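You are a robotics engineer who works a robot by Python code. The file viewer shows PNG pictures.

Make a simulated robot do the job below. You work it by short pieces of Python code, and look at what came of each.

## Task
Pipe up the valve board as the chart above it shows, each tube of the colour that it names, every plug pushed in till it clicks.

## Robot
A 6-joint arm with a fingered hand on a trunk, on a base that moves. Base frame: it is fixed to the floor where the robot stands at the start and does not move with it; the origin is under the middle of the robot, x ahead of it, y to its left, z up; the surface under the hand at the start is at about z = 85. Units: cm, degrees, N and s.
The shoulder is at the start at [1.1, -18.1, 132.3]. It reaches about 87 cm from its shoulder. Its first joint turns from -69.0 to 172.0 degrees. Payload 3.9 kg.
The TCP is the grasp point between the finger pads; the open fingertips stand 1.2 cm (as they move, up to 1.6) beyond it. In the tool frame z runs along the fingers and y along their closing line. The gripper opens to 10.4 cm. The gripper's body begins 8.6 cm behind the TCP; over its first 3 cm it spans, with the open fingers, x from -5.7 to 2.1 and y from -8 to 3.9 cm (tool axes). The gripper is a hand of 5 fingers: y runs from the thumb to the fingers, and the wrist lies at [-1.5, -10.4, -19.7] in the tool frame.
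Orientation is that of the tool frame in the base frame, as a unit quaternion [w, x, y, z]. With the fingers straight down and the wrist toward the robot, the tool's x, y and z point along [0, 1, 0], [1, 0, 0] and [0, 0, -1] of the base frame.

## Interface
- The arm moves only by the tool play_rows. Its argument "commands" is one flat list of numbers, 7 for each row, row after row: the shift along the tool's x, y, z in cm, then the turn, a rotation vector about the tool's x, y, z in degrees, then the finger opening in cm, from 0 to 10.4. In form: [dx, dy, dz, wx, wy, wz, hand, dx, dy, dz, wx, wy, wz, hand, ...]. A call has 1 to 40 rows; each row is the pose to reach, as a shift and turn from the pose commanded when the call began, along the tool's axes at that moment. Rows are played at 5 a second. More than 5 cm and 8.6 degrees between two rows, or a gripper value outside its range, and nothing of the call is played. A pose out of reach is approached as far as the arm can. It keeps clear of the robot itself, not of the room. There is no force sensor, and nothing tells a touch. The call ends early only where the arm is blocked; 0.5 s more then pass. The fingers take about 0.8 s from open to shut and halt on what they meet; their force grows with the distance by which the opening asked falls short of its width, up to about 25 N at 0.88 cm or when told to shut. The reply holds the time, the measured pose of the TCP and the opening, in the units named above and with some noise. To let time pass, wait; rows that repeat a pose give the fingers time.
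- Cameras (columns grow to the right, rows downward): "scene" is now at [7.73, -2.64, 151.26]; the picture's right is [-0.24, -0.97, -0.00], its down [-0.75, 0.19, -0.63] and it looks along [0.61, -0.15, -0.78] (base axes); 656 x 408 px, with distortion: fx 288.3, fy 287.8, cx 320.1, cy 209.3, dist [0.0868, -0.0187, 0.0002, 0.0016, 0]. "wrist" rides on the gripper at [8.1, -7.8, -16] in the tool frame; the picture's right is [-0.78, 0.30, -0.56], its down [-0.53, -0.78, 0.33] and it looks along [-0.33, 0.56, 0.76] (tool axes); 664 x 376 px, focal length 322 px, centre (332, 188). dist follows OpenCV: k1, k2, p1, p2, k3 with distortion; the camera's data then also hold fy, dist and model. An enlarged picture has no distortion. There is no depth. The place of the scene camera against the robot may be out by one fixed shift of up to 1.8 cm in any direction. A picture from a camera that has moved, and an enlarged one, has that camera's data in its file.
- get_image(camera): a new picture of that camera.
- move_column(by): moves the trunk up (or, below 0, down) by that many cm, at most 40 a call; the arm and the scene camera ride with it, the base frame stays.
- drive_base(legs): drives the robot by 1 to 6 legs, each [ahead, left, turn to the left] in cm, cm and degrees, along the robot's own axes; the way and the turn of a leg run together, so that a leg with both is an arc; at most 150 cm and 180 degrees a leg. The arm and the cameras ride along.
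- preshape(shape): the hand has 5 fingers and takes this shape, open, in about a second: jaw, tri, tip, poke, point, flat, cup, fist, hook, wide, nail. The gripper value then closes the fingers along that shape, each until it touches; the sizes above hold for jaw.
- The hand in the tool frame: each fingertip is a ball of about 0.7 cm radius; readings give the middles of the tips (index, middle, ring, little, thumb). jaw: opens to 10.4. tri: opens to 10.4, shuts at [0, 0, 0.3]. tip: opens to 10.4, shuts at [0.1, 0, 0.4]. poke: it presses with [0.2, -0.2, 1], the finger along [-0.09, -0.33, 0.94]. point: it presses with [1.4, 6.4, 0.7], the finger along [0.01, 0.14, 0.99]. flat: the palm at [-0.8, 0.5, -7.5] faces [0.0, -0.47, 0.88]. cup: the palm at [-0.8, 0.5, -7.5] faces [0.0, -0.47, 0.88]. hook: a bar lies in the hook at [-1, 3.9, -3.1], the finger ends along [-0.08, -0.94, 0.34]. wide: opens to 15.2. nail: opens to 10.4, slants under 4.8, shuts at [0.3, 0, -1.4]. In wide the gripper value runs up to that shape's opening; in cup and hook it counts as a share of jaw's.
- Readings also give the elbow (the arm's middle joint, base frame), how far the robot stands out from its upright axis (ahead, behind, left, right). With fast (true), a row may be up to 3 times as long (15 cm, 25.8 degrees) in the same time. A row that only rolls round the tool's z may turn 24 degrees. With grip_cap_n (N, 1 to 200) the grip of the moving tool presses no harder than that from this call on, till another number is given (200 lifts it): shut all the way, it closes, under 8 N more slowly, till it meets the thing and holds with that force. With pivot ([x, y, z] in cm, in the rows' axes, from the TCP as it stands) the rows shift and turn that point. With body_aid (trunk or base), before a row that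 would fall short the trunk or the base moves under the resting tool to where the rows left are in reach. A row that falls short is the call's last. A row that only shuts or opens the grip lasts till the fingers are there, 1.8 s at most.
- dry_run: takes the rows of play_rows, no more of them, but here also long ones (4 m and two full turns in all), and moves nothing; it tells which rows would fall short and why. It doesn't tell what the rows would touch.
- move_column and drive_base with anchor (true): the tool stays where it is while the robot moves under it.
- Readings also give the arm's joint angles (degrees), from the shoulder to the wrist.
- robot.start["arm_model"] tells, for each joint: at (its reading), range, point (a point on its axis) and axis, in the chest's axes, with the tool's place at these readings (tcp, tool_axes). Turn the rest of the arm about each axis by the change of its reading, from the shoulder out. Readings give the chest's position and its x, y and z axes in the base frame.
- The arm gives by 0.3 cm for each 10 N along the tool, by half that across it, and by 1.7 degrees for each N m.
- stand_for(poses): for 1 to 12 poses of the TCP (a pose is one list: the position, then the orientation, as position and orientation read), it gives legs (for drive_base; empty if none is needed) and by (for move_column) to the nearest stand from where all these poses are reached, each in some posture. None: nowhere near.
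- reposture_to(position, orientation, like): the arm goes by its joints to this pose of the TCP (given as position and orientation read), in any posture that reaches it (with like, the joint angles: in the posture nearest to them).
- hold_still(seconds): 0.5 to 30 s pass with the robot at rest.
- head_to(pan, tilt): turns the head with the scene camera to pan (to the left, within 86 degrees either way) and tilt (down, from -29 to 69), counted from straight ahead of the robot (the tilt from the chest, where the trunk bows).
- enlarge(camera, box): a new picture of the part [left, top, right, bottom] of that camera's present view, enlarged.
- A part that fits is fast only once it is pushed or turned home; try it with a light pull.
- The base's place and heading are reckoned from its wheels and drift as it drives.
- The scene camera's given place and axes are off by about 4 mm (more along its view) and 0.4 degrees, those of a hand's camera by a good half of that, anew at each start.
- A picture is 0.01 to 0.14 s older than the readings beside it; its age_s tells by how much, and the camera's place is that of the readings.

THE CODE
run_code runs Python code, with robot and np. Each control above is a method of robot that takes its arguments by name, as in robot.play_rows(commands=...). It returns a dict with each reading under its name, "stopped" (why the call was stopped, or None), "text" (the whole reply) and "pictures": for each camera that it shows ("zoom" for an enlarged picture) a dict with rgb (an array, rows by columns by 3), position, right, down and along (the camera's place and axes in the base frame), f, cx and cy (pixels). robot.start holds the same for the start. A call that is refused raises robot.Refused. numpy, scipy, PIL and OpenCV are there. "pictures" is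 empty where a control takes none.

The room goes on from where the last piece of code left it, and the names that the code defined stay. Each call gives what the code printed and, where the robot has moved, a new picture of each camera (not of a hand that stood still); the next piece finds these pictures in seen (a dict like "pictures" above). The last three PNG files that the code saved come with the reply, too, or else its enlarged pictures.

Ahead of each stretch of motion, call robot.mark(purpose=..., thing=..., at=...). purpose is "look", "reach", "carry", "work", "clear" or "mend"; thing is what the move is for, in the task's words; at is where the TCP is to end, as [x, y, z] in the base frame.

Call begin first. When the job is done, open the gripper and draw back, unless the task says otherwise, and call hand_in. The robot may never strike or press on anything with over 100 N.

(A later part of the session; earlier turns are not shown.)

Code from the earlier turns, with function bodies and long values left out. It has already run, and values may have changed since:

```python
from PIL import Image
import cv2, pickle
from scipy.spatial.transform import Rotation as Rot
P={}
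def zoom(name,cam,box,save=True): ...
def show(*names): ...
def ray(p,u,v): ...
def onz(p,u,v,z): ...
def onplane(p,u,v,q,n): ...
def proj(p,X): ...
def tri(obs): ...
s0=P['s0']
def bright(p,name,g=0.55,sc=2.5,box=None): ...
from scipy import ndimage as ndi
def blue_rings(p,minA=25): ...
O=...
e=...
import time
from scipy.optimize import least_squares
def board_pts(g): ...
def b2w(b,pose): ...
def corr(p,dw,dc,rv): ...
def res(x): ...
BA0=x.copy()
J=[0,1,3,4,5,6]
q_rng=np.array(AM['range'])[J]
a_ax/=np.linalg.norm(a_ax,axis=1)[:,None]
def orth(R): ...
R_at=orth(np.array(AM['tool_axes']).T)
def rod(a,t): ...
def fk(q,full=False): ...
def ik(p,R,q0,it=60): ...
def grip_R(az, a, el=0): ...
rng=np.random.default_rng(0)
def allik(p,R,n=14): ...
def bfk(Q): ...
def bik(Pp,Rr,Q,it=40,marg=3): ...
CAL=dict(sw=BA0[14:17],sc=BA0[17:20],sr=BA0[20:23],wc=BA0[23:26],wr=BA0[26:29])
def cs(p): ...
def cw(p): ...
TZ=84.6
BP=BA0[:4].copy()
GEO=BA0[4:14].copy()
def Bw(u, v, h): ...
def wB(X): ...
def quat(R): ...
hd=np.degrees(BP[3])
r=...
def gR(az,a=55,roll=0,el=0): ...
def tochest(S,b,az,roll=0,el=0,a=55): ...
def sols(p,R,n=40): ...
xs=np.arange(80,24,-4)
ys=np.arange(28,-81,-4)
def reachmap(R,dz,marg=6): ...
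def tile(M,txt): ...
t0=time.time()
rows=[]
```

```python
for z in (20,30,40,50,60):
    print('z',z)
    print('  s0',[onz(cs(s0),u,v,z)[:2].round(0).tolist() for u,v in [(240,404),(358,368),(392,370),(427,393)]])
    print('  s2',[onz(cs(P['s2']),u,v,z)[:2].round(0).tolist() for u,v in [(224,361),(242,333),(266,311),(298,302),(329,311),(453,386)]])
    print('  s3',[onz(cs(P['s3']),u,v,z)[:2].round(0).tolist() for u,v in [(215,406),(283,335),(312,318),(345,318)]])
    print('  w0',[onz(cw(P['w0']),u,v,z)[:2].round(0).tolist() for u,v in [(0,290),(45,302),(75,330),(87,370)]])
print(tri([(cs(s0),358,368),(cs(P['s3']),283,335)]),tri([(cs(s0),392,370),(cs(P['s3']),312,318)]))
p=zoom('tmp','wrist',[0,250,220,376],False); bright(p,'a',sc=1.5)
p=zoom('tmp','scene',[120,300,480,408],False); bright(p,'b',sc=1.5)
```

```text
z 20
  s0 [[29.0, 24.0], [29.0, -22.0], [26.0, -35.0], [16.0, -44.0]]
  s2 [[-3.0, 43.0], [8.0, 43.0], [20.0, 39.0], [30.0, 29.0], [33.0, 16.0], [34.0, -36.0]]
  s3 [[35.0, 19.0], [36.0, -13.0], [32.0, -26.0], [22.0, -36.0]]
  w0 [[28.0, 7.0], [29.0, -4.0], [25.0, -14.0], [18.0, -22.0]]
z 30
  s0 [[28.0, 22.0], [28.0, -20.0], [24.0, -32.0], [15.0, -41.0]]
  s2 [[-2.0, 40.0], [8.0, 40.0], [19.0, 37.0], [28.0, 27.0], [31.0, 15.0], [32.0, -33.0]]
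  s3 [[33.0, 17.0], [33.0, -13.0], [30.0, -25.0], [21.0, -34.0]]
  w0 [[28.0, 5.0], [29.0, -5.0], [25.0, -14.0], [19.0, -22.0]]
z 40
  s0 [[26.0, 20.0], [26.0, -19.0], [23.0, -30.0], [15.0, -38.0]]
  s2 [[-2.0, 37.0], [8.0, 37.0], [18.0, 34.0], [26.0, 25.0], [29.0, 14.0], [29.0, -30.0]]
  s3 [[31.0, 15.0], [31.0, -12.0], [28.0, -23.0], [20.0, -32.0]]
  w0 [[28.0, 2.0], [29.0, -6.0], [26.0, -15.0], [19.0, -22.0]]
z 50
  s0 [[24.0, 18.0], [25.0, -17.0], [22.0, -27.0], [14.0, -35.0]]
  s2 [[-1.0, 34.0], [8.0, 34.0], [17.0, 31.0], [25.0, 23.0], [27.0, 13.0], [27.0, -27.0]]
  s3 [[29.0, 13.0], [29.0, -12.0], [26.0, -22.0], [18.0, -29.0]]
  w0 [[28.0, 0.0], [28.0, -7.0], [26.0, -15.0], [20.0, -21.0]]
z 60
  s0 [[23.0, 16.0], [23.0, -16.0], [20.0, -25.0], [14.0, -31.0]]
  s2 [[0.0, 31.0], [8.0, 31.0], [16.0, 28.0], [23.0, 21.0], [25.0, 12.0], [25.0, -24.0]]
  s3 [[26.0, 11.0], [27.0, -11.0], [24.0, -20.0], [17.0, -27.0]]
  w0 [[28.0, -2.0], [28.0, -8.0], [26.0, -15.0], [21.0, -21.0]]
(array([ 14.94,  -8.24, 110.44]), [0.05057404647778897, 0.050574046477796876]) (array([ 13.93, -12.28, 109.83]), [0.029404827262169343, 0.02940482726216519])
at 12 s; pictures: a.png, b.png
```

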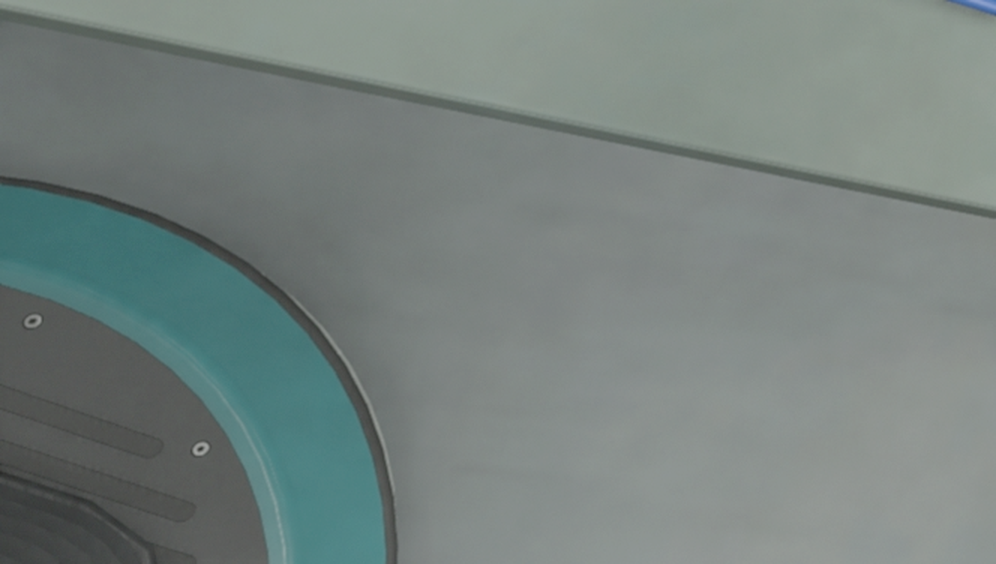

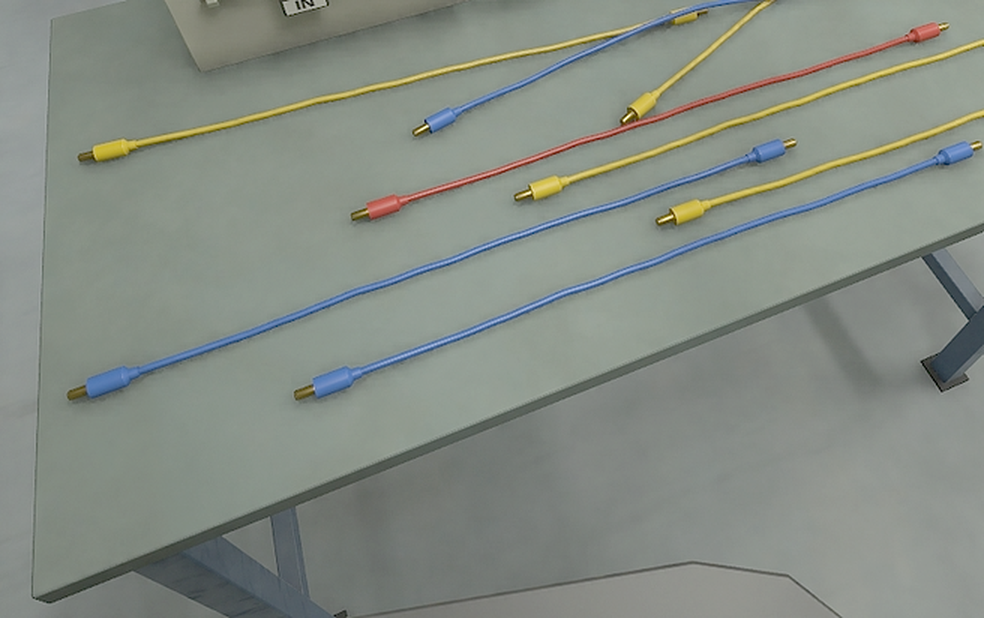

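```python
def seedq(R,q5=-70):
    q=np.array([15,15,90,-20,q5,0.]); _,RR=fk(q); ax=RR@(R_at.T@a_ax[5])
    rv=Rot.from_matrix(R@RR.T).as_quat(); tw=np.degrees(2*np.arctan2(rv[:3]@ax,rv[3])); q[5]=np.clip((tw+180)%360-180,-160,160); return q
def margin(Q):
    m=np.minimum(Q-q_rng[:,0],q_rng[:,1]-Q); m[:,2]=np.minimum(m[:,2],(Q[:,2]-20)); 
    return np.minimum(m.min(1),-Q[:,4]-10)
def standok(S):
    ub,vb,h,zc=S
    return vb<=-60 and np.hypot(ub+55,vb+35)>=34 and np.hypot(ub-55,vb+35)>=34
def evalstands(SS,poses):
    M=[];QQ=[]
    for ps in poses:
        T=[tochest(S,*ps) for S in SS]; Pp=np.array([t[0] for t in T]); Rr=np.array([t[1] for t in T])
        cache={}
        for S,R in zip(SS,Rr):
            if S[2] not in cache: cache[S[2]]=seedq(R)
        Q,e=bik(Pp,Rr,np.array([cache[S[2]] for S in SS]),it=25,marg=0)
        m=np.where(e<0.1,margin(Q),-50-e); M.append(m);QQ.append(Q)
    return np.array(M),np.array(QQ)
SS=[S for S in [(u,v,h,z) for u in range(-72,10,4) for v in (-60,-63,-66,-69,-73) for h in (0,12,24,36,48) for z in (135,129,123,117,111)] if standok(S)]
def best(poses,n=5,SS=SS):
    M,QQ=evalstands(SS,poses); m=M.min(0)
    for i in np.argsort(-m)[:n]: print(SS[i],M[:,i].round(0),[np.round(q).astype(int).tolist() for q in QQ[:,i]])
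print(len(SS))
best([((-31,-18,1),90),((0,-9,7),0),((0,-1,7),0)])
print(); best([((-31,-18,1),90),((0,-9,7),0),((0,-1,7),0),((-42,-22,1),110)])
print(); best([((-53,-3,1),86)],3)
print(); best([((-33,-9,27),0),((-33,-1,27),0)],3)
print(); best([((33,-9,27),0),((33,-1,27),0)],3)
```

```text
1925
(-40, -73, 24, 129) [38. 38. 39.] [[-7, 30, 106, 36, -48, 42], [2, 43, 85, -5, -77, 129], [25, 35, 59, -14, -67, 119]]
(-44, -69, 12, 129) [38. 42. 37.] [[-1, 21, 106, 39, -57, 27], [12, 31, 83, -13, -73, 115], [31, 25, 57, -20, -62, 111]]
(-40, -69, 12, 129) [35. 39. 40.] [[1, 12, 106, 32, -61, 25], [13, 25, 85, -19, -76, 114], [31, 21, 60, -24, -66, 112]]
(-36, -69, 24, 135) [34. 39. 44.] [[-9, 17, 102, 28, -44, 35], [-3, 33, 87, -15, -75, 133], [16, 29, 64, -19, -67, 127]]
(-36, -73, 24, 129) [39. 34. 42.] [[-3, 22, 105, 29, -53, 40], [6, 36, 87, -11, -81, 127], [25, 31, 62, -18, -70, 120]]

(-40, -73, 24, 129) [38. 38. 39. 38.] [[-7, 30, 106, 36, -48, 42], [2, 43, 85, -5, -77, 129], [25, 35, 59, -14, -67, 119], [2, 15, 105, 40, -64, 18]]
(-48, -69, 12, 129) [39. 46. 32. 37.] [[-3, 29, 105, 47, -53, 27], [12, 36, 79, -8, -69, 115], [33, 29, 52, -17, -58, 110], [2, 14, 107, 47, -70, 8]]
(-44, -73, 24, 129) [32. 41. 35. 38.] [[-11, 39, 105, 43, -42, 43], [-1, 48, 83, 0, -72, 131], [24, 39, 55, -10, -62, 118], [-1, 24, 106, 48, -60, 19]]
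(-40, -69, 24, 129) [31. 35. 42. 31.] [[-14, 31, 113, 32, -46, 47], [-9, 48, 96, -2, -80, 137], [13, 38, 74, -9, -73, 123], [-4, 14, 113, 38, -64, 20]]
(-48, -73, 12, 117) [32. 34. 31. 31.] [[8, 36, 112, 50, -66, 38], [26, 38, 81, -5, -81, 104], [48, 30, 51, -16, -68, 99], [14, 18, 113, 49, -84, 21]]

(-64, -73, 24, 117) [52.] [[24, 33, 86, 42, -63, 37]]
(-72, -73, 24, 111) [52.] [[23, 49, 88, 58, -63, 38]]
(-68, -73, 24, 117) [50.] [[22, 39, 85, 49, -60, 36]]

(-72, -69, 0, 135) [28. 30.] [[35, 9, 87, -28, -87, 91], [49, 7, 62, -31, -76, 96]]
(-72, -73, 0, 129) [26. 27.] [[47, 8, 77, -29, -89, 89], [62, 6, 47, -33, -75, 96]]
(-68, -69, 0, 135) [26. 25.] [[35, 3, 88, -34, -88, 91], [48, 2, 63, -35, -78, 98]]

(-24, -66, 12, 135) [42. 43.] [[-7, 75, 94, 26, -69, 130], [33, 46, 67, 3, -72, 98]]
(-28, -60, 0, 135) [39. 45.] [[17, 51, 90, 13, -76, 101], [40, 35, 66, -2, -70, 88]]
(-28, -66, 12, 135) [43. 38.] [[-10, 79, 87, 30, -62, 129], [37, 48, 58, 5, -66, 94]]
at 12 s; pictures: none, as the robot has not moved
```

```python
ST={}
def upd(r):
    for k in ['position','orientation','grip_width','joint angles','chest position','chest axes','robot x, y, heading','fingertips','elbow','stands out','clock','head pan, tilt','trunk travel left (down, up)']:
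        if k in r: ST[k]=r[k]
    if r.get('stopped'): print('STOPPED:',r['stopped'])
    return r
def q2R(q): w,x,y,z=q; return Rot.from_quat([x,y,z,w]).as_matrix()
def cur(): return np.array(ST['position'],float), q2R(ST['orientation'])
def curq(): return np.array(ST['joint angles'],float)[J]
def chest(): return np.array(ST['chest position'],float), orth(np.array(ST['chest axes']).T)
def HD(): return np.degrees(BP[3])
def GR(az,roll=0,el=0,a=55): return gR(HD()+az,a,roll,el)
def q7(q): return [float(q[0]),float(q[1]),0.,float(q[2]),float(q[3]),float(q[4]),float(q[5])]
def ikw(p,R,q0=None):
    c,C=chest(); Rc=C.T@R
    return ik(C.T@(p-c),Rc,seedq(Rc) if q0 is None else q0)
def fkw(q):
    c,C=chest(); p,R=fk(q); return c+C@p,C@R
def standnow():
    x,y,h=ST['robot x, y, heading']; b=wB([x,y,0]); return np.array([b[0],b[1],h-HD(),ST['chest position'][2]])
def leg_to(u,v,h):
    x,y,h0=ST['robot x, y, heading']; d=Bw(u,v,0)[:2]-[x,y]; a=np.radians(h0)
    d=np.array([np.cos(a)*d[0]+np.sin(a)*d[1],-np.sin(a)*d[0]+np.cos(a)*d[1]]); th=np.radians(h+HD()-h0)
    if abs(th)>1e-3: d=np.linalg.solve(np.array([[np.sin(th),-(1-np.cos(th))],[1-np.cos(th),np.sin(th)]])/th,d)
    return [float(d[0]),float(d[1]),float(np.degrees(th))]
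def status():
    p,R=cur(); print('t',ST['clock'],'tcp B',wB(p),'q',curq(),'w',ST['grip_width'],'stand',standnow())
upd(robot.get_image(camera='scene'))
print(ST.keys())
lg=leg_to(-42,-70,18); print(lg)
pre=Bw(-27,-19,15)
robot.mark(purpose='reach',thing='red tube plug',at=list(map(float,Bw(-30.5,-18,1))))
r=upd(robot.drive_base(legs=[lg])); print(r['text'])
status()
q,e=ikw(pre,GR(90)); print(q,e)
```

```text
dict_keys([])
Traceback (most recent call last):
  File "code21", line 31, in <module>
    lg=leg_to(-42,-70,18); print(lg)
  File "code21", line 23, in leg_to
    x,y,h0=ST['robot x, y, heading']; d=Bw(u,v,0)[:2]-[x,y]; a=np.radians(h0)
           ~~^^^^^^^^^^^^^^^^^^^^^^^
KeyError: 'robot x, y, heading'
at 14 s; pictures: none, as the robot has not moved
```

```python
r=robot.get_image(camera='scene'); print(r.keys(), r['text'])
upd(robot.start)
lg=leg_to(-42,-70,18); print(lg)
pre=Bw(-27,-19,15)
robot.mark(purpose='reach',thing='red tube plug',at=list(map(float,Bw(-30.5,-18,1))))
r=upd(robot.drive_base(legs=[lg])); print(r['text'], r['pictures'].keys())
status()
q,e=ikw(pre,GR(90)); print(q,e)
```

```text
dict_keys(['stopped', 'text', 'taken', 'pictures']) taken
[-1.4835500228803924, 8.134677342899323, 30.71565902942227]
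clock: 18.7
position: [40.0, 2.59, 124.76]
orientation: [-0.002, 0.495, 0.869, 0.001]
grip_width: 9.79
shape: tip
fingertips: [[-0.07, 5.82, 0.22], [-0.83, -0.37, -4.71], [-2.52, -0.73, -5.52], [-3.75, -0.75, -6.09], [0.01, -5.98, 0.24]]
joint angles: [9.6, 126.4, 0.0, 126.9, -78.6, 46.6, -138.5]
elbow: [19.72, -30.54, 152.37]
trunk travel left (down, up): [-42.5, 3.2]
robot x, y, heading: [-3.47, 7.22, 30.6]
stands out: [41.9, 31.8, 28.4, 53.2]
chest position: [-5.86, 5.44, 132.09]
chest axes: [[0.8609, 0.5088, -0.0034], [-0.5087, 0.8609, 0.0029], [0.0044, -0.0008, 1.0]]
head pan, tilt: [-8.0, 48.0] dict_keys([])
t 18.7 tcp B [-27.55 -28.74  40.16] q [   9.6  126.4  126.9  -78.6   46.6 -138.5] w 9.79 stand [-41.78 -70.07  17.68 132.09]
[-11.88  51.09 123.25  44.58 -50.47  57.02] 0.0022569715015901023
at 19 s; pictures: scene, wrist
```

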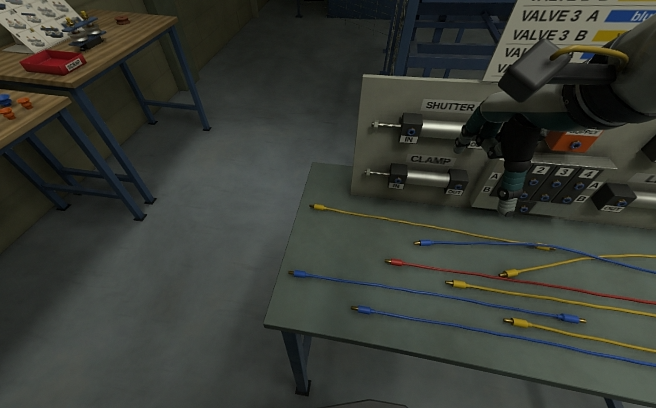

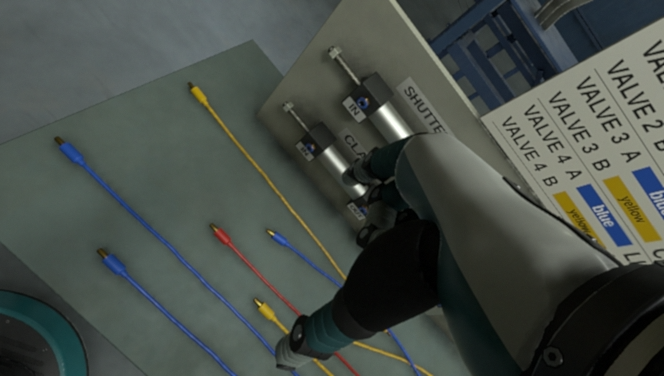

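```python
EP=1
for n,p in P.items():
    p['cam']='wrist' if (n[0]=='w' or n=='z2') else 'scene'; p['ep']=0; p['hd']=0.2
OBS=[(P[n],k,np.array([u,w])) for k,v in O.items() for n,u,w in v]
EPOSE={0:BA0[:4].copy(),1:BA0[:4].copy()}
def tag(p,cam):
    p['cam']=cam;p['ep']=EP;p['hd']=ST['robot x, y, heading'][2]; p['tool']=cur(); return p
def img(cam): return tag(robot.get_image(camera=cam)['pictures'][cam],cam)
def enl(cam,box): return tag(robot.enlarge(camera=cam,box=[int(round(b)) for b in box])['pictures']['zoom'],cam)
def cc(p,C=None):
    C=C or CAL
    if p['cam']=='wrist': return corr(p,0,C['wc'],C['wr'])
    return corr(p,Rot.from_euler('z',p['hd'],degrees=True).apply(C['sw']),C['sc'],C['sr'])
def zoomat(p,X,k=6):
    # enlarged picture of p's camera round the 3D point X
    H,W=p['rgb'].shape[:2]; u,v=proj(cc(p),X); w,h=W/k,H/k
    l=np.clip(u-w/2,0,W-w); t=np.clip(v-h/2,0,H-h); return enl(p['cam'],[l,t,l+w,t+h])
def portW(k): return b2w(board_pts(GEO)[k],BP)
def axB(): th=BP[3]; return np.array([np.sin(th),-np.cos(th),0]),np.array([np.cos(th),np.sin(th),0]),np.array([0,0,1.])
def inview(p,X,m=8):
    c=cc(p)
    if (X-c['position'])@c['along']<3: return False
    d=(X-c['position']); 
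    if d@c['along']/np.linalg.norm(d)<0.55: return False
    u,v=proj(c,X); H,W=p['rgb'].shape[:2]; return m<u<W-m and m<v<H-m
RR_=0.72
def ring_in(z,X,tol=1.6):
    c=cc(z); U,V,Wv=axB(); a=z['rgb'].astype(float)
    ang=np.linspace(0,2*np.pi,24,endpoint=False)
    E=np.array([proj(c,X+RR_*(np.cos(t)*U+np.sin(t)*Wv)+s*V) for s in(-.1,.1) for t in ang]); ctr=proj(c,X)
    A0=cv2.contourArea(cv2.convexHull(E.astype(np.float32))); sc_=z['f']/((X-c['position'])@c['along'])
    m=(a[...,2]>1.35*a[...,0]+6)&(a[...,2]>1.1*a[...,1])&(a[...,2]>32)
    m=ndi.binary_closing(m,iterations=2); lab,n=ndi.label(m); bestc=None
    for i,sl in enumerate(ndi.find_objects(lab),1):
        ys,xs_=np.nonzero(lab[sl]==i); ys=ys+sl[0].start; xs_=xs_+sl[1].start
        if len(ys)<0.2*A0: continue
        if xs_.min()<3 or ys.min()<3 or xs_.max()>a.shape[1]-4 or ys.max()>a.shape[0]-4: continue
        hull=cv2.convexHull(np.c_[xs_,ys].astype(np.int32)); M=cv2.moments(hull)
        if M['m00']<1: continue
        g=np.array([M['m10'],M['m01']])/M['m00']; d=np.linalg.norm(g-ctr)/sc_
        ar=(M['m00']+cv2.arcLength(hull,True)/2)/A0
        ex=np.array([np.ptp(xs_)+1,np.ptp(ys)+1])/np.ptp(E,axis=0)
        if d<tol and 0.78<ar<1.25 and np.all(abs(ex-1)<0.16) and len(ys)<0.85*M['m00'] and (bestc is None or d<bestc[0]): bestc=(d,g,ar,ex)
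    return bestc
PLUGGED=set()
def find_ports(cam,only=None,tol=1.6,verbose=False):
    p=img(cam); todo=[k for k in (only or board_pts(GEO)) if k not in PLUGGED and inview(p,portW(k))]; out=[]
    while todo:
        X=portW(todo[0]); dist=(X-p['position'])@p['along']; k_=float(np.clip(dist/7,2,6))
        z=zoomat(p,X,k_); first=todo[0]
        for k in list(todo):
            if k==first or inview(z,portW(k),35):
                todo.remove(k); b=ring_in(z,portW(k),tol)
                if verbose: print(k,b)
                if b: out.append(({kk:vv for kk,vv in z.items() if kk!='rgb'},k,b[1]))
    return out
def bundle(verbose=True):
    global CAL,GEO,BP
    eps=sorted({o[0]['ep'] for o in OBS}); 
    x0=np.r_[GEO,CAL['sw'],CAL['sc'],CAL['sr'],CAL['wc'],CAL['wr'],EPOSE[eps[0]][2],np.concatenate([EPOSE[e][[0,1,3]] for e in eps]),np.zeros(len(eps))]
    N=len(OBS); pos=np.array([o[0]['position'] for o in OBS]); Rm=np.array([orth(np.c_[o[0]['right'],o[0]['down'],o[0]['along']]) for o in OBS])
    isw=np.array([o[0]['cam']=='wrist' for o in OBS]); hdg=np.radians([o[0]['hd'] for o in OBS]); ei=np.array([eps.index(o[0]['ep']) for o in OBS])
    nrm=np.array([[(o[2][0]-o[0]['cx'])/o[0]['f'],(o[2][1]-o[0]['cy'])/o[0]['f']] for o in OBS]); ki=[o[1] for o in OBS]
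    def f(x):
        D=board_pts(x[:10]); sw,sc,sr,wc,wr=x[10:25].reshape(5,3); E=x[26:26+3*len(eps)].reshape(-1,3)[ei]; dz=x[26+3*len(eps):]
        b=np.array([D[k] for k in ki]); s,c=np.sin(E[:,2]),np.cos(E[:,2])
        X=np.c_[E[:,0]+b[:,0]*s-b[:,2]*c,E[:,1]-b[:,0]*c-b[:,2]*s,x[25]+dz[ei]+b[:,1]]
        sh=np.c_[np.cos(hdg)*sw[0]-np.sin(hdg)*sw[1],np.sin(hdg)*sw[0]+np.cos(hdg)*sw[1],np.full(N,sw[2])]*(~isw)[:,None]
        Y=np.einsum('nji,nj->ni',Rm,X-pos-sh)-np.where(isw[:,None],wc,sc)
        Y=np.where(isw[:,None],Y@Rot.from_rotvec(np.radians(wr)).as_matrix(),Y@Rot.from_rotvec(np.radians(sr)).as_matrix())
        r=(Y[:,:2]/Y[:,2:]-nrm)*Y[:,2:]/0.06
        return np.r_[r.ravel(),sw/1.0,sc/0.3,sr/0.3,wc/0.2,wr/0.2,dz/0.05]
    s=least_squares(f,x0,loss='soft_l1',x_scale='jac'); x=s.x
    GEO=x[:10]; CAL=dict(zip(['sw','sc','sr','wc','wr'],x[10:25].reshape(5,3))); dz=x[26+3*len(eps):]
    for i,e in enumerate(eps): E=x[26+3*i:29+3*i]; EPOSE[e]=np.array([E[0],E[1],x[25]+dz[i],E[2]])
    BP=EPOSE[EP].copy(); rr=s.fun[:2*N].reshape(-1,2)*0.06
    if verbose: print('BP',BP[:3],round(HD(),2),'GEO',GEO,'\nCAL',np.array(list(CAL.values())).ravel(),'rms',np.sqrt((rr**2).mean()).round(3),'max',np.abs(rr).max().round(2),N)
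    return rr
a=find_ports('scene',verbose=True); b=find_ports('wrist',verbose=True); OBS+=a+b
rr=bundle()
zs=zoomat(img('scene'),Bw(-31,-18,.8)); zw=zoomat(img('wrist'),Bw(-31,-18,.8))
P['a']=zs;P['b']=zw; show('a','b')
```

```text
1A None
1B None
2A (np.float64(0.3525396711842479), array([460.54, 229.28]), 1.140563933530742, array([1.08, 1.05]))
2B (np.float64(0.4222636730483587), array([406.23, 308.75]), 0.998311861319328, array([1.02, 1.06]))
3A (np.float64(0.37940359245516164), array([584.95, 242.63]), 1.1432729417720775, array([1.08, 1.08]))
3B (np.float64(0.3919823526467027), array([522.26, 321.86]), 1.1441614014298165, array([1.08, 1.06]))
4A (np.float64(0.4041747031331535), array([338.17, 217.63]), 1.136584894752127, array([1.08, 1.06]))
4B (np.float64(0.41730253040509696), array([268.3 , 298.14]), 1.1277956137805294, array([1.07, 1.04]))
LIFT_OUT (np.float64(0.4865717180365491), array([567.97, 320.38]), 1.1395156400347624, array([1.07, 1.06]))
P (np.float64(0.37336547495607963), array([337.64, 214.51]), 1.134179680077916, array([1.09, 1.02]))
SUP (np.float64(0.35307218750566227), array([340.38, 215.53]), 1.0723239025078166, array([1.05, 1.03]))
SHUT_OUT None
SHUT_IN (np.float64(0.18250538795368626), array([334.18, 211.45]), 1.170431586071725, array([1.12, 1.07]))
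CLAMP_OUT (np.float64(0.2738696408519695), array([336.26, 214.46]), 1.1458243459137778, array([1.09, 1.03]))
CLAMP_IN (np.float64(0.20865238005572587), array([332.94, 211.93]), 1.1491081845677555, array([1.12, 1.05]))
1A None
1B None
2A None
2B None
3A None
3B None
4A None
4B None
P None
SUP None
HOOD_OUT None
LIFT_OUT None
SHUT_OUT None
SHUT_IN (np.float64(0.6472142623761089), array([347.7 , 208.19]), 1.1729700127794804, array([1.05, 1.07]))
CLAMP_OUT (np.float64(0.6468566247293), array([344.99, 204.85]), 1.1255913362256607, array([1.07, 1.07]))
CLAMP_IN (np.float64(0.6522031959192833), array([345.62, 204.58]), 1.1445022882122824, array([1.07, 1.07]))
BP [ 73.06 -18.11  97.61] 12.53 GEO [ 4.54  4.45 -4.64 15.   17.27 32.09  0.59 15.4  -0.04 -0.  ] 
CAL [ 1.4  -0.48 -0.83  0.19  0.18  0.01 -0.05 -0.26  0.04 -0.    0.   -0.04 -0.29  0.49 -0.03] rms 0.046 max 0.26 78
at 25 s; pictures: a.png, b.png
```

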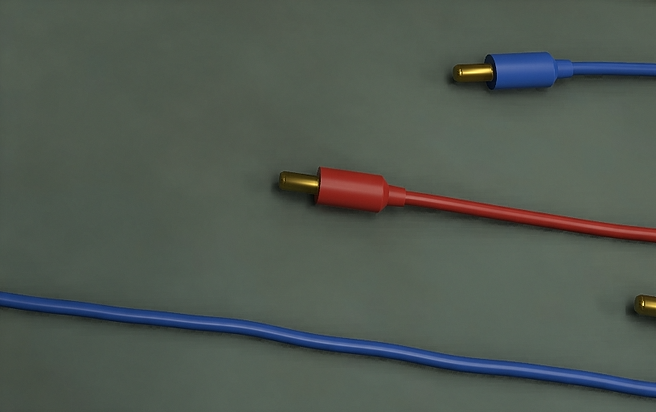

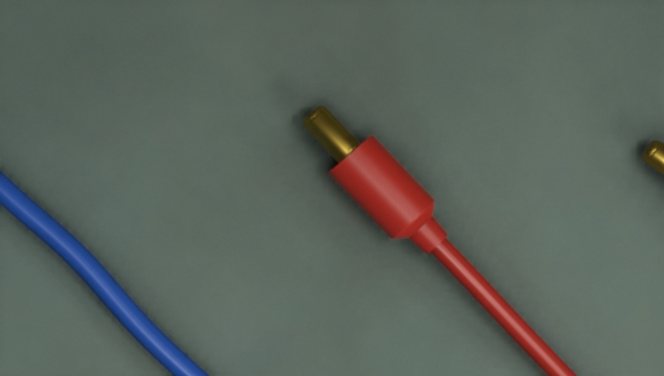

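```python
RR_=0.77
DIM=dict(rs=0.4,ls=2.0,R=0.8,L=3.0,lc=0.4,rc=0.45)
def classimg(rgb,col):
    a=cv2.GaussianBlur(rgb.astype(np.float32),(0,0),1.2); R,G,B=a[...,0],a[...,1],a[...,2]; S=R+G+B+12
    brass=np.clip(((np.minimum(R,G*1.25)-B)/S-0.04)/0.2,0,1)*np.clip((G/S-0.22)/0.06,0,1)
    if col=='red': sl=np.clip(((R-G)/S-0.08)/0.3,0,1)
    elif col=='blue': sl=np.clip(((B-R)/S-0.05)/0.28,0,1)
    else: sl=np.clip(((np.minimum(R,G*1.25)-B)/S-0.06)/0.3,0,1)
    return brass.astype(np.float32),sl.astype(np.float32)
def projN(c,X):
    X=X-c['position']; z=X@c['along']; return np.c_[c['cx']+c['f']*(X@c['right'])/z,c['cy']+c['f']*(X@c['down'])/z]
def contour(c,tip,d,D=None):
    # 3D silhouette points as (s, radial vector), part id, 2D outward normal
    D=D or DIM; e1=np.cross(d,[0.3,0.2,1]);e1/=np.linalg.norm(e1);e2=np.cross(d,e1)
    t=np.linspace(0,2*np.pi,36,endpoint=False); ring=np.cos(t)[:,None]*e1+np.sin(t)[:,None]*e2
    parts=[[(0,D['rs']-.15),(.05,D['rs']-.05),(.16,D['rs']),(D['ls'],D['rs'])],[(D['ls'],D['R']),(D['ls']+D['L'],D['R']),(D['ls']+D['L']+D['lc'],D['rc'])]]
    H=[];out=[]
    for pr in parts:
        X=np.vstack([tip-s*d+r*ring for s,r in pr]); S=np.repeat([s for s,r in pr],36); uv=projN(c,X)
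        idx=cv2.convexHull(uv.astype(np.float32),returnPoints=False).ravel(); H.append((X[idx],S[idx],uv[idx]))
    step=0.12*c['f']/((tip-c['position'])@c['along'])
    for k,(X,S,uv) in enumerate(H):
        ctr=uv.mean(0); acc=0; oth=H[1-k][2].astype(np.float32)
        for i in range(len(X)):
            j=(i+1)%len(X); L=np.linalg.norm(uv[j]-uv[i])
            if L<1e-6: continue
            n=np.array([uv[j,1]-uv[i,1],uv[i,0]-uv[j,0]])/L
            if n@(uv[i]-ctr)<0:n=-n
            while acc<L:
                f=acc/L; acc+=step; p2=uv[i]*(1-f)+uv[j]*f; s=S[i]*(1-f)+S[j]*f
                if cv2.pointPolygonTest(oth,(float(p2[0]),float(p2[1])),True)>-0.7*step: continue
                if s>D['ls']+D['L']+D['lc']-0.1: continue
                out.append(np.r_[X[i]*(1-f)+X[j]*f,k,n,s])
            acc-=L
    return np.array(out)
def samp(im,uv): return cv2.remap(im,uv[...,0].astype(np.float32),uv[...,1].astype(np.float32),cv2.INTER_LINEAR,borderMode=cv2.BORDER_REPLICATE)
def rot_to(d0,w):
    return Rot.from_rotvec(w).as_matrix()
def fitplug(views,col,tip,d,prior=None,coarse=1.5,cams=None,smax=9,rngs=(0.45,0.35,0.25,0.18,0.12,0.1)):
    cams=cams or [cc(v) for v in views]; CI=[classimg(v['rgb'],col) for v in views]; tip=np.array(tip,float); d=np.array(d,float)/np.linalg.norm(d)
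    shifts=[np.zeros(2) for v in views]
    if coarse:
        for i,(c,ci) in enumerate(zip(cams,CI)):
            C=contour(c,tip,d); C=C[C[:,6]<smax]; uv=projN(c,C[:,:3]); sc_=c['f']/((tip-c['position'])@c['along'])
            g=np.arange(-coarse,coarse+.01,0.06)*sc_; G=np.stack(np.meshgrid(g,g),-1).reshape(-1,2); tot=0
            for k in (0,1):
                m=C[:,3]==k; pts=uv[m][None]+G[:,None]; n=C[m,4:6][None]*0.13*sc_
                tot=tot+(samp(ci[k],pts-n)-samp(ci[k],pts+n)).sum(1)
            shifts[i]=G[np.argmax(tot)]
    for it,rg in enumerate(rngs):
        Ms=[]
        for c,ci,sh in zip(cams,CI,shifts):
            C=contour(c,tip,d); C=C[C[:,6]<smax]; uv=projN(c,C[:,:3])+(sh if it==0 else 0); sc_=c['f']/((tip-c['position'])@c['along'])
            o=np.linspace(-rg,rg,41)*sc_; pts=uv[:,None]+o[None,:,None]*C[:,None,4:6]; dl=max(1.5,0.04*sc_)*C[:,None,4:6]
            g=np.where(C[:,3:4]==0,samp(ci[0],pts-dl)-samp(ci[0],pts+dl),samp(ci[1],pts-dl)-samp(ci[1],pts+dl))
            gm=g.max(1); w=np.clip(g-0.7*gm[:,None],0,None); near=np.abs(np.arange(41)[None]-g.argmax(1)[:,None])<=max(3,int(0.06/rg*20)); w=w*near
            off=(w*o).sum(1)/(w.sum(1)+1e-9); ok=gm>0.28
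            Ms.append((c,C[ok],uv[ok]+off[ok,None]*C[ok,4:6],sc_,len(C)))
        e1=np.cross(d,[0.3,0.2,1]);e1/=np.linalg.norm(e1);e2=np.cross(d,e1)
        def f(x):
            Rm=Rot.from_rotvec(x[3]*e1+x[4]*e2).as_matrix(); r=[]
            for c,C,tg,sc_,_ in Ms: r.append(((projN(c,(C[:,:3]-tip)@Rm.T+tip+x[:3])-tg)*C[:,4:6]).sum(1)/sc_/0.03)
            return np.concatenate(r)
        def F(x):
            r=f(x); r=np.sign(r)*np.sqrt(2*np.log1p(r*r/2)) if it>0 else np.sign(r)*np.sqrt(2*(np.sqrt(1+r*r)-1))
            pr=prior(tip+x[:3],Rot.from_rotvec(x[3]*e1+x[4]*e2).apply(d)) if prior else []
            return np.r_[r*0.4,pr,x[:3]/3,x[3:]/1.0]
        x=least_squares(F,np.zeros(5),x_scale=[1,1,1,.3,.3]).x; rr=f(x)*0.03
        tip=tip+x[:3]; d=Rot.from_rotvec(x[3]*e1+x[4]*e2).apply(d)
    info=dict(n=[(len(m[1]),m[4]) for m in Ms],med=round(float(np.median(np.abs(rr))),3),M=Ms,rr=rr)
    return tip,d,info
def overlay(views,tip,d,name='fit',cams=None,extra=None,half=4.0):
    T=[]
    for v,c in zip(views,cams or [cc(v) for v in views]):
        a=(255*(v['rgb']/255.)**0.7).astype(np.uint8).copy(); C=contour(c,tip,d)
        for u,w in projN(c,C[:,:3]): cv2.circle(a,(int(round(u)),int(round(w))),1,(0,255,0),-1)
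        for X in (extra if extra is not None else []):
            u,w=projN(c,np.array([X]))[0]; cv2.drawMarker(a,(int(u),int(w)),(255,0,255),0,9,1)
        u,w=projN(c,(tip-2.3*d)[None])[0]; h=half*c['f']/((tip-c['position'])@c['along']); s=170/h
        T.append(cv2.warpAffine(a,np.array([[s,0,190-s*u],[0,s,160-s*w]]),(380,320),flags=cv2.INTER_AREA))
    Image.fromarray(np.hstack(T)).save(name+'.png')
U,V,Wv=axB()
tip,d,info=fitplug([zs,zw],'red',Bw(-34,-18,.8),-U)
print(wB(tip),tip,d@U,d@V,d[2],info['n'],info['med']); overlay([zs,zw],tip,d)
i0=0
for c,C,tg,sc_,_ in info['M']:
    r=info['rr'][i0:i0+len(C)]; i0+=len(C)
    ax=projN(c,np.array([tip,tip-d])); ax=(ax[0]-ax[1]);ax/=np.linalg.norm(ax); al=C[:,4:6]@ax
    for nm,m in [('stem side',(C[:,3]==0)&(abs(al)<.3)),('tip',(C[:,3]==0)&(al>.7)),('sl side',(C[:,3]==1)&(abs(al)<.2)),('front',(C[:,3]==1)&(al>.6)),('cone',(C[:,3]==1)&(al<-.4))]: print(nm,m.sum(),np.round(np.median(r[m]),3) if m.any() else None,end='; ')
    print()
```

```text
[-33.46 -16.92   0.66] [49.28 10.88 85.26] -0.9995801554186498 0.00952189803513455 -0.027365057117357434 [(79, 101), (77, 100)] 0.025
stem side 27 0.014; tip 0 None; sl side 45 0.024; front 6 -0.039; cone 1 0.08; 
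stem side 25 0.03; tip 0 None; sl side 46 0.034; front 6 0.05; cone 0 None;
at 25 s; pictures: fit.png
```

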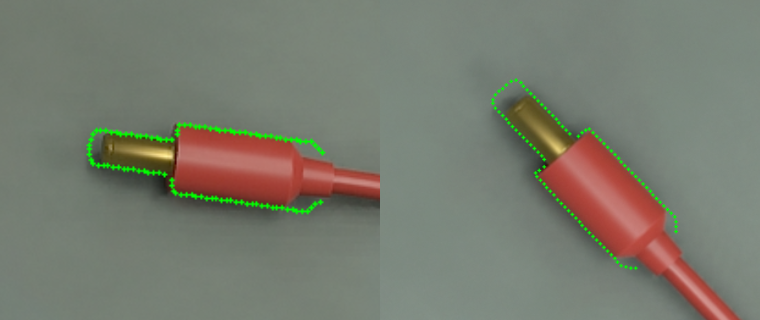

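```python
def resid_report(info,tip,d):
    i0=0
    for c,C,tg,sc_,_ in info['M']:
        r=info['rr'][i0:i0+len(C)]; i0+=len(C)
        ax=projN(c,np.array([tip,tip-d])); ax=(ax[0]-ax[1]);ax/=np.linalg.norm(ax); al=C[:,4:6]@ax
        for nm,m in [('stem side',(C[:,3]==0)&(abs(al)<.3)),('tip',(C[:,3]==0)&(al>.7)),('sl side',(C[:,3]==1)&(abs(al)<.2)),('front',(C[:,3]==1)&(al>.6)),('cone',(C[:,3]==1)&(al<-.4))]: print(nm,m.sum(),np.round(np.median(r[m]),3) if m.any() else None,end='; ')
        print()
DIM.update(rs=.38,R=.77,ls=1.7,L=2.6)
tip,d,info=fitplug([zs,zw],'red',tip-0.3*d,d)
print(wB(tip),tip,d@U,d@V,d[2],info['n'],info['med']); overlay([zs,zw],tip,d); resid_report(info,tip,d)
```

```text
[-33.18 -16.92   0.67] [49.34 10.61 85.27] -0.9989091313324125 0.017654559486025706 -0.043230358199758796 [(89, 89), (80, 87)] 0.008
stem side 24 -0.01; tip 6 -0.003; sl side 45 -0.008; front 5 -0.044; cone 7 0.078; 
stem side 24 0.005; tip 2 0.111; sl side 42 -0.003; front 5 0.051; cone 6 -0.03;
at 25 s; pictures: fit.png
```

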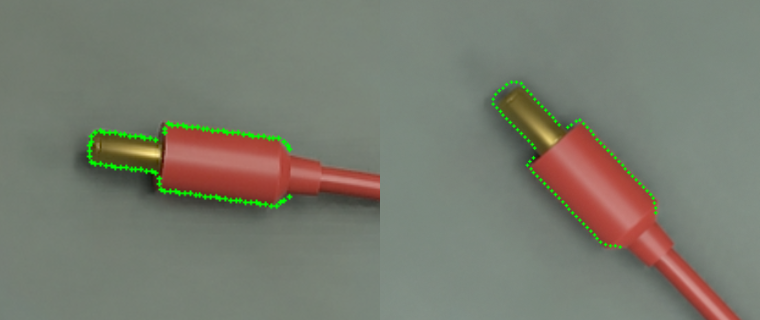

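```python
HANDPTS=np.array([[0,0,1.1],[0,6.5,0],[0,-6.8,0],[2.4,5,-8],[-5.8,4,-5],[-5.8,-3,-9],[10.5,-7.8,-16],[8.1,-10.5,-17],[9,-5.5,-15],[-1.5,-10.4,-19.7]])
def pathcheck(Q):
    for q in Q:
        p,R=fkw(q); hp=np.array([wB(p+R@h) for h in HANDPTS]); c,C=chest(); _,_,pts,_=fk(q,True)
        print(np.round(q).astype(int),'tcp',wB(p).round(0),'minh',hp[:,2].min().round(1),'maxv',hp[:,1].max().round(1),'elbow',wB(c+C@pts[2]).round(0))
pre=Bw(-26,-21,20); q,e=ikw(pre,GR(90)); print(q,e)
pathcheck([curq()*(1-s)+q*s for s in np.linspace(0,1,11)])
```

```text
[-21.03  71.4  134.21  52.76 -40.6   68.84] 6.933354094277482
[  10  126  127  -79   47 -138] tcp [-28. -28.  40.] minh 39.2 maxv -21.6 elbow [  1. -55.  67.]
[   7  121  128  -65   38 -118] tcp [-35. -30.  41.] minh 40.3 maxv -23.6 elbow [  2. -53.  65.]
[  3 115 128 -52  29 -97] tcp [-40. -30.  45.] minh 41.0 maxv -23.2 elbow [  3. -51.  62.]
[  0 110 129 -39  20 -76] tcp [-42. -28.  49.] minh 42.8 maxv -23.0 elbow [  4. -50.  59.]
[ -3 104 130 -26  12 -56] tcp [-41. -23.  52.] minh 44.2 maxv -20.6 elbow [  5. -49.  56.]
[ -6  99 131 -13   3 -35] tcp [-38. -19.  50.] minh 43.0 maxv -17.1 elbow [  5. -49.  52.]
[ -9  93 131   0  -6 -14] tcp [-34. -15.  46.] minh 37.9 maxv -13.1 elbow [  6. -49.  49.]
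[-12  88 132  13 -14   7] tcp [-32. -14.  39.] minh 35.5 maxv -13.0 elbow [  6. -50.  46.]
[-15  82 133  26 -23  27] tcp [-30. -15.  32.] minh 28.5 maxv -12.6 elbow [  6. -51.  43.]
[-18  77 133  40 -32  48] tcp [-30. -19.  25.] minh 22.4 maxv -13.4 elbow [  6. -52.  40.]
[-21  71 134  53 -41  69] tcp [-31. -24.  19.] minh 18.3 maxv -17.7 elbow [  6. -54.  37.]
at 25 s; pictures: none, as the robot has not moved
```

```python
pre=Bw(-30,-17,13); q,e=ikw(pre,GR(90)); print(q,e)
assert e<0.1
r=upd(robot.reposture_to(position=list(map(float,pre)),orientation=quat(GR(90)),like=q7(q))); print(r['text']); status()
```

```text
[ -4.21  34.9  119.96  38.71 -60.86  47.69] 0.00021337427320216107
clock: 33.4
position: [50.05, 7.47, 97.58]
orientation: [-0.235, 0.597, 0.744, 0.188]
grip_width: 9.79
shape: tip
fingertips: [[-0.07, 5.82, 0.22], [-0.83, -0.37, -4.71], [-2.52, -0.73, -5.52], [-3.75, -0.75, -6.09], [0.01, -5.98, 0.24]]
joint angles: [-3.9, 34.3, 0.0, 120.2, 38.4, -61.6, 47.5]
elbow: [17.01, -23.4, 104.58]
trunk travel left (down, up): [-42.5, 3.2]
robot x, y, heading: [-3.47, 7.22, 30.6]
stands out: [52.9, 31.8, 28.4, 44.5]
chest position: [-5.82, 5.42, 132.04]
chest axes: [[0.8609, 0.5087, -0.0036], [-0.5087, 0.861, 0.0031], [0.0047, -0.0009, 1.0]]
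head pan, tilt: [-8.0, 48.0]
t 33.4 tcp B [-29.96 -16.91  12.98] q [ -3.9  34.3 120.2  38.4 -61.6  47.5] w 9.79 stand [-41.33 -69.21  18.07 132.04]
at 34 s; pictures: scene, wrist
```

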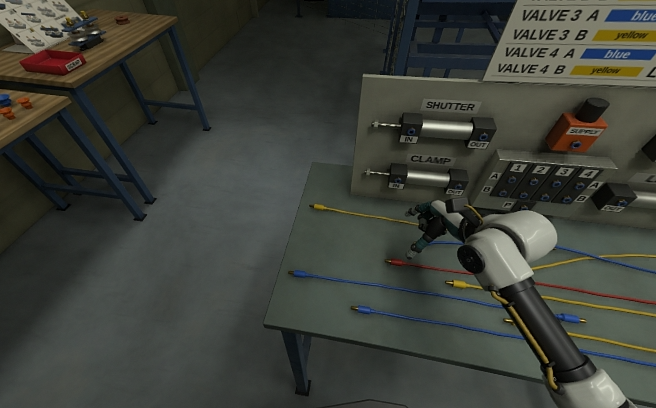

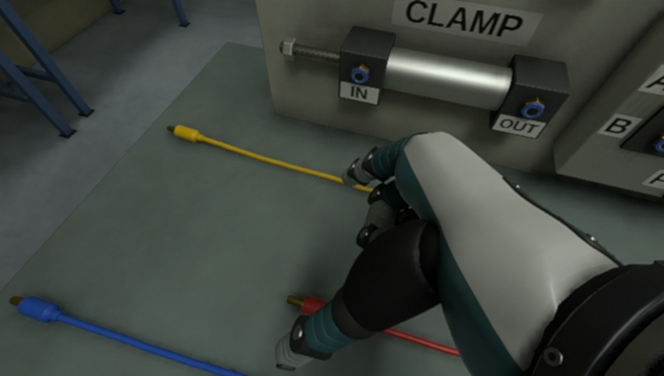

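```python
from scipy.spatial.transform import Slerp
GRIP=[10.4]
def dense_path(wps,blend=3.0,p0=None,R0=None):
    # wps: list of (pos,R,opening); returns a finely sampled, corner-rounded path
    if p0 is None: p0,R0=cur()
    L=[(p0,R0,GRIP[0])]
    for w in wps: L.append((np.array(w[0],float),L[-1][1] if len(w)<2 or w[1] is None else w[1],L[-1][2] if len(w)<3 or w[2] is None else w[2]))
    Ps,Qs,Gs=[L[0][0]],[Rot.from_matrix(R0).as_quat()],[L[0][2]]
    for (a,Ra,ga),(b,Rb,gb) in zip(L[:-1],L[1:]):
        rv=Rot.from_matrix(Ra.T@Rb).as_rotvec(); n=max(2,int(np.ceil(max(np.linalg.norm(b-a),np.degrees(np.linalg.norm(rv))/2,abs(gb-ga)/1.5)/0.1)))
        s=np.linspace(0,1,n+1)[1:]; Ps+=list(a+(b-a)*s[:,None]); Gs+=list(ga+(gb-ga)*s)
        for q in (Rot.from_matrix(Ra)*Rot.from_rotvec(rv*s[:,None])).as_quat(): Qs.append(q if q@Qs[-1]>0 else -q)
    A=np.c_[Ps,Qs,Gs]; k=min(int(blend/0.1),len(A)-1)
    if k>1 and len(wps)>1:
        B=np.vstack([2*A[0]-A[k:0:-1],A,2*A[-1]-A[-2:-k-2:-1]]); w=np.hanning(2*k+1);w/=w.sum()
        A=np.stack([np.convolve(B[:,i],w,'valid') for i in range(8)],1)
    return A
def rows_from(A,v=3.5,acc=1.2,vend=0.5,v0=0.6):
    Rr=Rot.from_quat(A[:,3:7]); dp=np.linalg.norm(np.diff(A[:,:3],axis=0),axis=1); da=np.degrees((Rr[:-1].inv()*Rr[1:]).magnitude())
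    ds=np.maximum.reduce([dp,da/2,abs(np.diff(A[:,7]))/1.5])+1e-9; S=np.r_[0,np.cumsum(ds)]
    sp=np.minimum.reduce([np.full(len(S),v),np.sqrt(min(v,v0)**2+2*acc*S),np.sqrt(min(v,vend)**2+2*acc*0.7*(S[-1]-S))])
    T=np.r_[0,np.cumsum(ds/((sp[1:]+sp[:-1])/2))]; n=max(1,int(np.ceil(T[-1]-1e-6))); t=np.linspace(0,T[-1],n+1)[1:]
    return np.stack([np.interp(t,T,A[:,i]) for i in range(8)],1)
def to_cmd(B,p0,R0):
    out=[]
    for b in B: out.append(np.r_[R0.T@(b[:3]-p0),np.degrees(Rot.from_matrix(R0.T@Rot.from_quat(b[3:7]).as_matrix()).as_rotvec()),np.clip(b[7],0,10.4)])
    return np.array(out)
def checkrows(B,q=None,verbose=False):
    q=curq() if q is None else q; mm=99; mx=0; hl=99
    c,C=chest()
    for b in B:
        q2,e=ikw(b[:3],Rot.from_quat(b[3:7]).as_matrix(),q); mx=max(mx,np.abs(q2-q).max()); q=q2
        m=np.minimum(q-q_rng[:,0],q_rng[:,1]-q).min() if e<0.1 else -e-10; mm=min(mm,m)
        _,_,pts,_=fk(q,True); el=wB(c+C@pts[2]); wr=wB(c+C@pts[4])
        for s in np.linspace(0,1,6):
            x=el*(1-s)+wr*s; hl=min(hl,np.hypot(max(0,-39-x[1]),max(0,x[2])))
        if verbose: print(wB(b[:3]).round(1),np.round(q).astype(int),round(e,2),'elbow',el.round(0))
    return dict(margin=round(float(mm),1),maxstep=round(float(mx),1),arm_clear=round(float(hl),1),q=np.round(q))
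def play(B,**kw):
    r=None; p0,R0=cur()
    for i in range(0,len(B),40):
        Bi=B[i:i+40]; r=upd(robot.play_rows(commands=[float(x) for x in to_cmd(Bi,p0,R0).ravel()],**kw)); GRIP[0]=float(Bi[-1,7])
        if r.get('stopped'): break
        p0,R0=Bi[-1,:3],Rot.from_quat(Bi[-1,3:7]).as_matrix()
    p,R=cur(); err=p-B[-1,:3]; U,V,Wv=axB()
    print(f'{len(B)} rows; err uvh',np.array([err@U,err@V,err[2]]),'ang',round(np.degrees((Rot.from_matrix(R).inv()*Rot.from_quat(B[-1,3:7])).magnitude()),2),'w',ST['grip_width'],'tcp',wB(p))
    return r
def go(wps,v=3.5,blend=3.0,vend=0.5,v0=0.6,dry=False,**kw):
    B=rows_from(dense_path(wps,blend),v=v,vend=vend,v0=v0); ck=checkrows(B,verbose=dry)
    if dry or ck['margin']<2 or ck['maxstep']>25 or ck['arm_clear']<7.5:
        print(ck)
        if dry: return B
        raise RuntimeError('path refused by my check')
    return play(B,**kw)
def mark(purpose,thing,at): robot.mark(purpose=purpose,thing=thing,at=[round(float(x),1) for x in at])
def azof(d): U,V,_=axB(); return np.degrees(np.arctan2(-(d@U),d@V))
OBS+=find_ports('wrist')+find_ports('scene'); bundle()
zw2=zoomat(img('wrist'),tip-2*d,4)
tip,d,info=fitplug([zs,zw,zw2],'red',tip,d); print(wB(tip),tip,azof(d),d[2],info['n'],info['med'])
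Rg=GR(azof(d)); G=tip-3.1*d; tcp=G-0.35*Rg[:,2]
r=go([(tcp+[0,0,4],Rg,3.8)]); print(r['text'])
```

```text
BP [ 73.7  -18.19  96.41] 12.6 GEO [ 4.65  4.56 -4.76 15.39 17.7  32.9   0.6  15.79 -0.03 -0.01] 
CAL [ 0.7   0.48 -0.65  0.22  0.13  0.28 -0.04 -0.27  0.04 -0.13 -0.18 -0.09 -0.3   0.17 -0.18] rms 0.06 max 0.45 94
[-34.12 -18.04   0.41] [48.64 11.17 85.01] 89.79336460072766 -0.020421529861330855 [(89, 89), (0, 88), (59, 86)] 0.012
5 rows; err uvh [-0.04 -0.07 -0.02] ang 0.14 w 3.76 tcp [-30.86 -18.13   4.74]
clock: 40.2
position: [49.27, 7.97, 89.34]
orientation: [-0.235, 0.597, 0.744, 0.188]
grip_width: 3.76
shape: tip
fingertips: [[0.11, 1.87, 0.26], [-0.96, -0.4, -4.71], [-2.46, -0.75, -5.57], [-3.57, -0.86, -6.25], [0.01, -2.65, 0.36]]
joint angles: [-5.9, 24.8, 0.0, 110.2, 35.3, -54.1, 36.3]
elbow: [13.42, -19.59, 102.05]
joints allow a turn about the tool's z of: [90.0, -140.0]
trunk travel left (down, up): [-42.5, 3.2]
robot x, y, heading: [-3.47, 7.22, 30.6]
stands out: [50.1, 31.8, 28.4, 39.2]
chest position: [-5.85, 5.45, 132.04]
chest axes: [[0.8609, 0.5087, -0.0036], [-0.5087, 0.861, 0.0029], [0.0046, -0.0006, 1.0]]
head pan, tilt: [-8.0, 48.0]
at 40 s; pictures: scene, wrist, 083_zoom.png, 084_zoom.png, 086_zoom.png
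```

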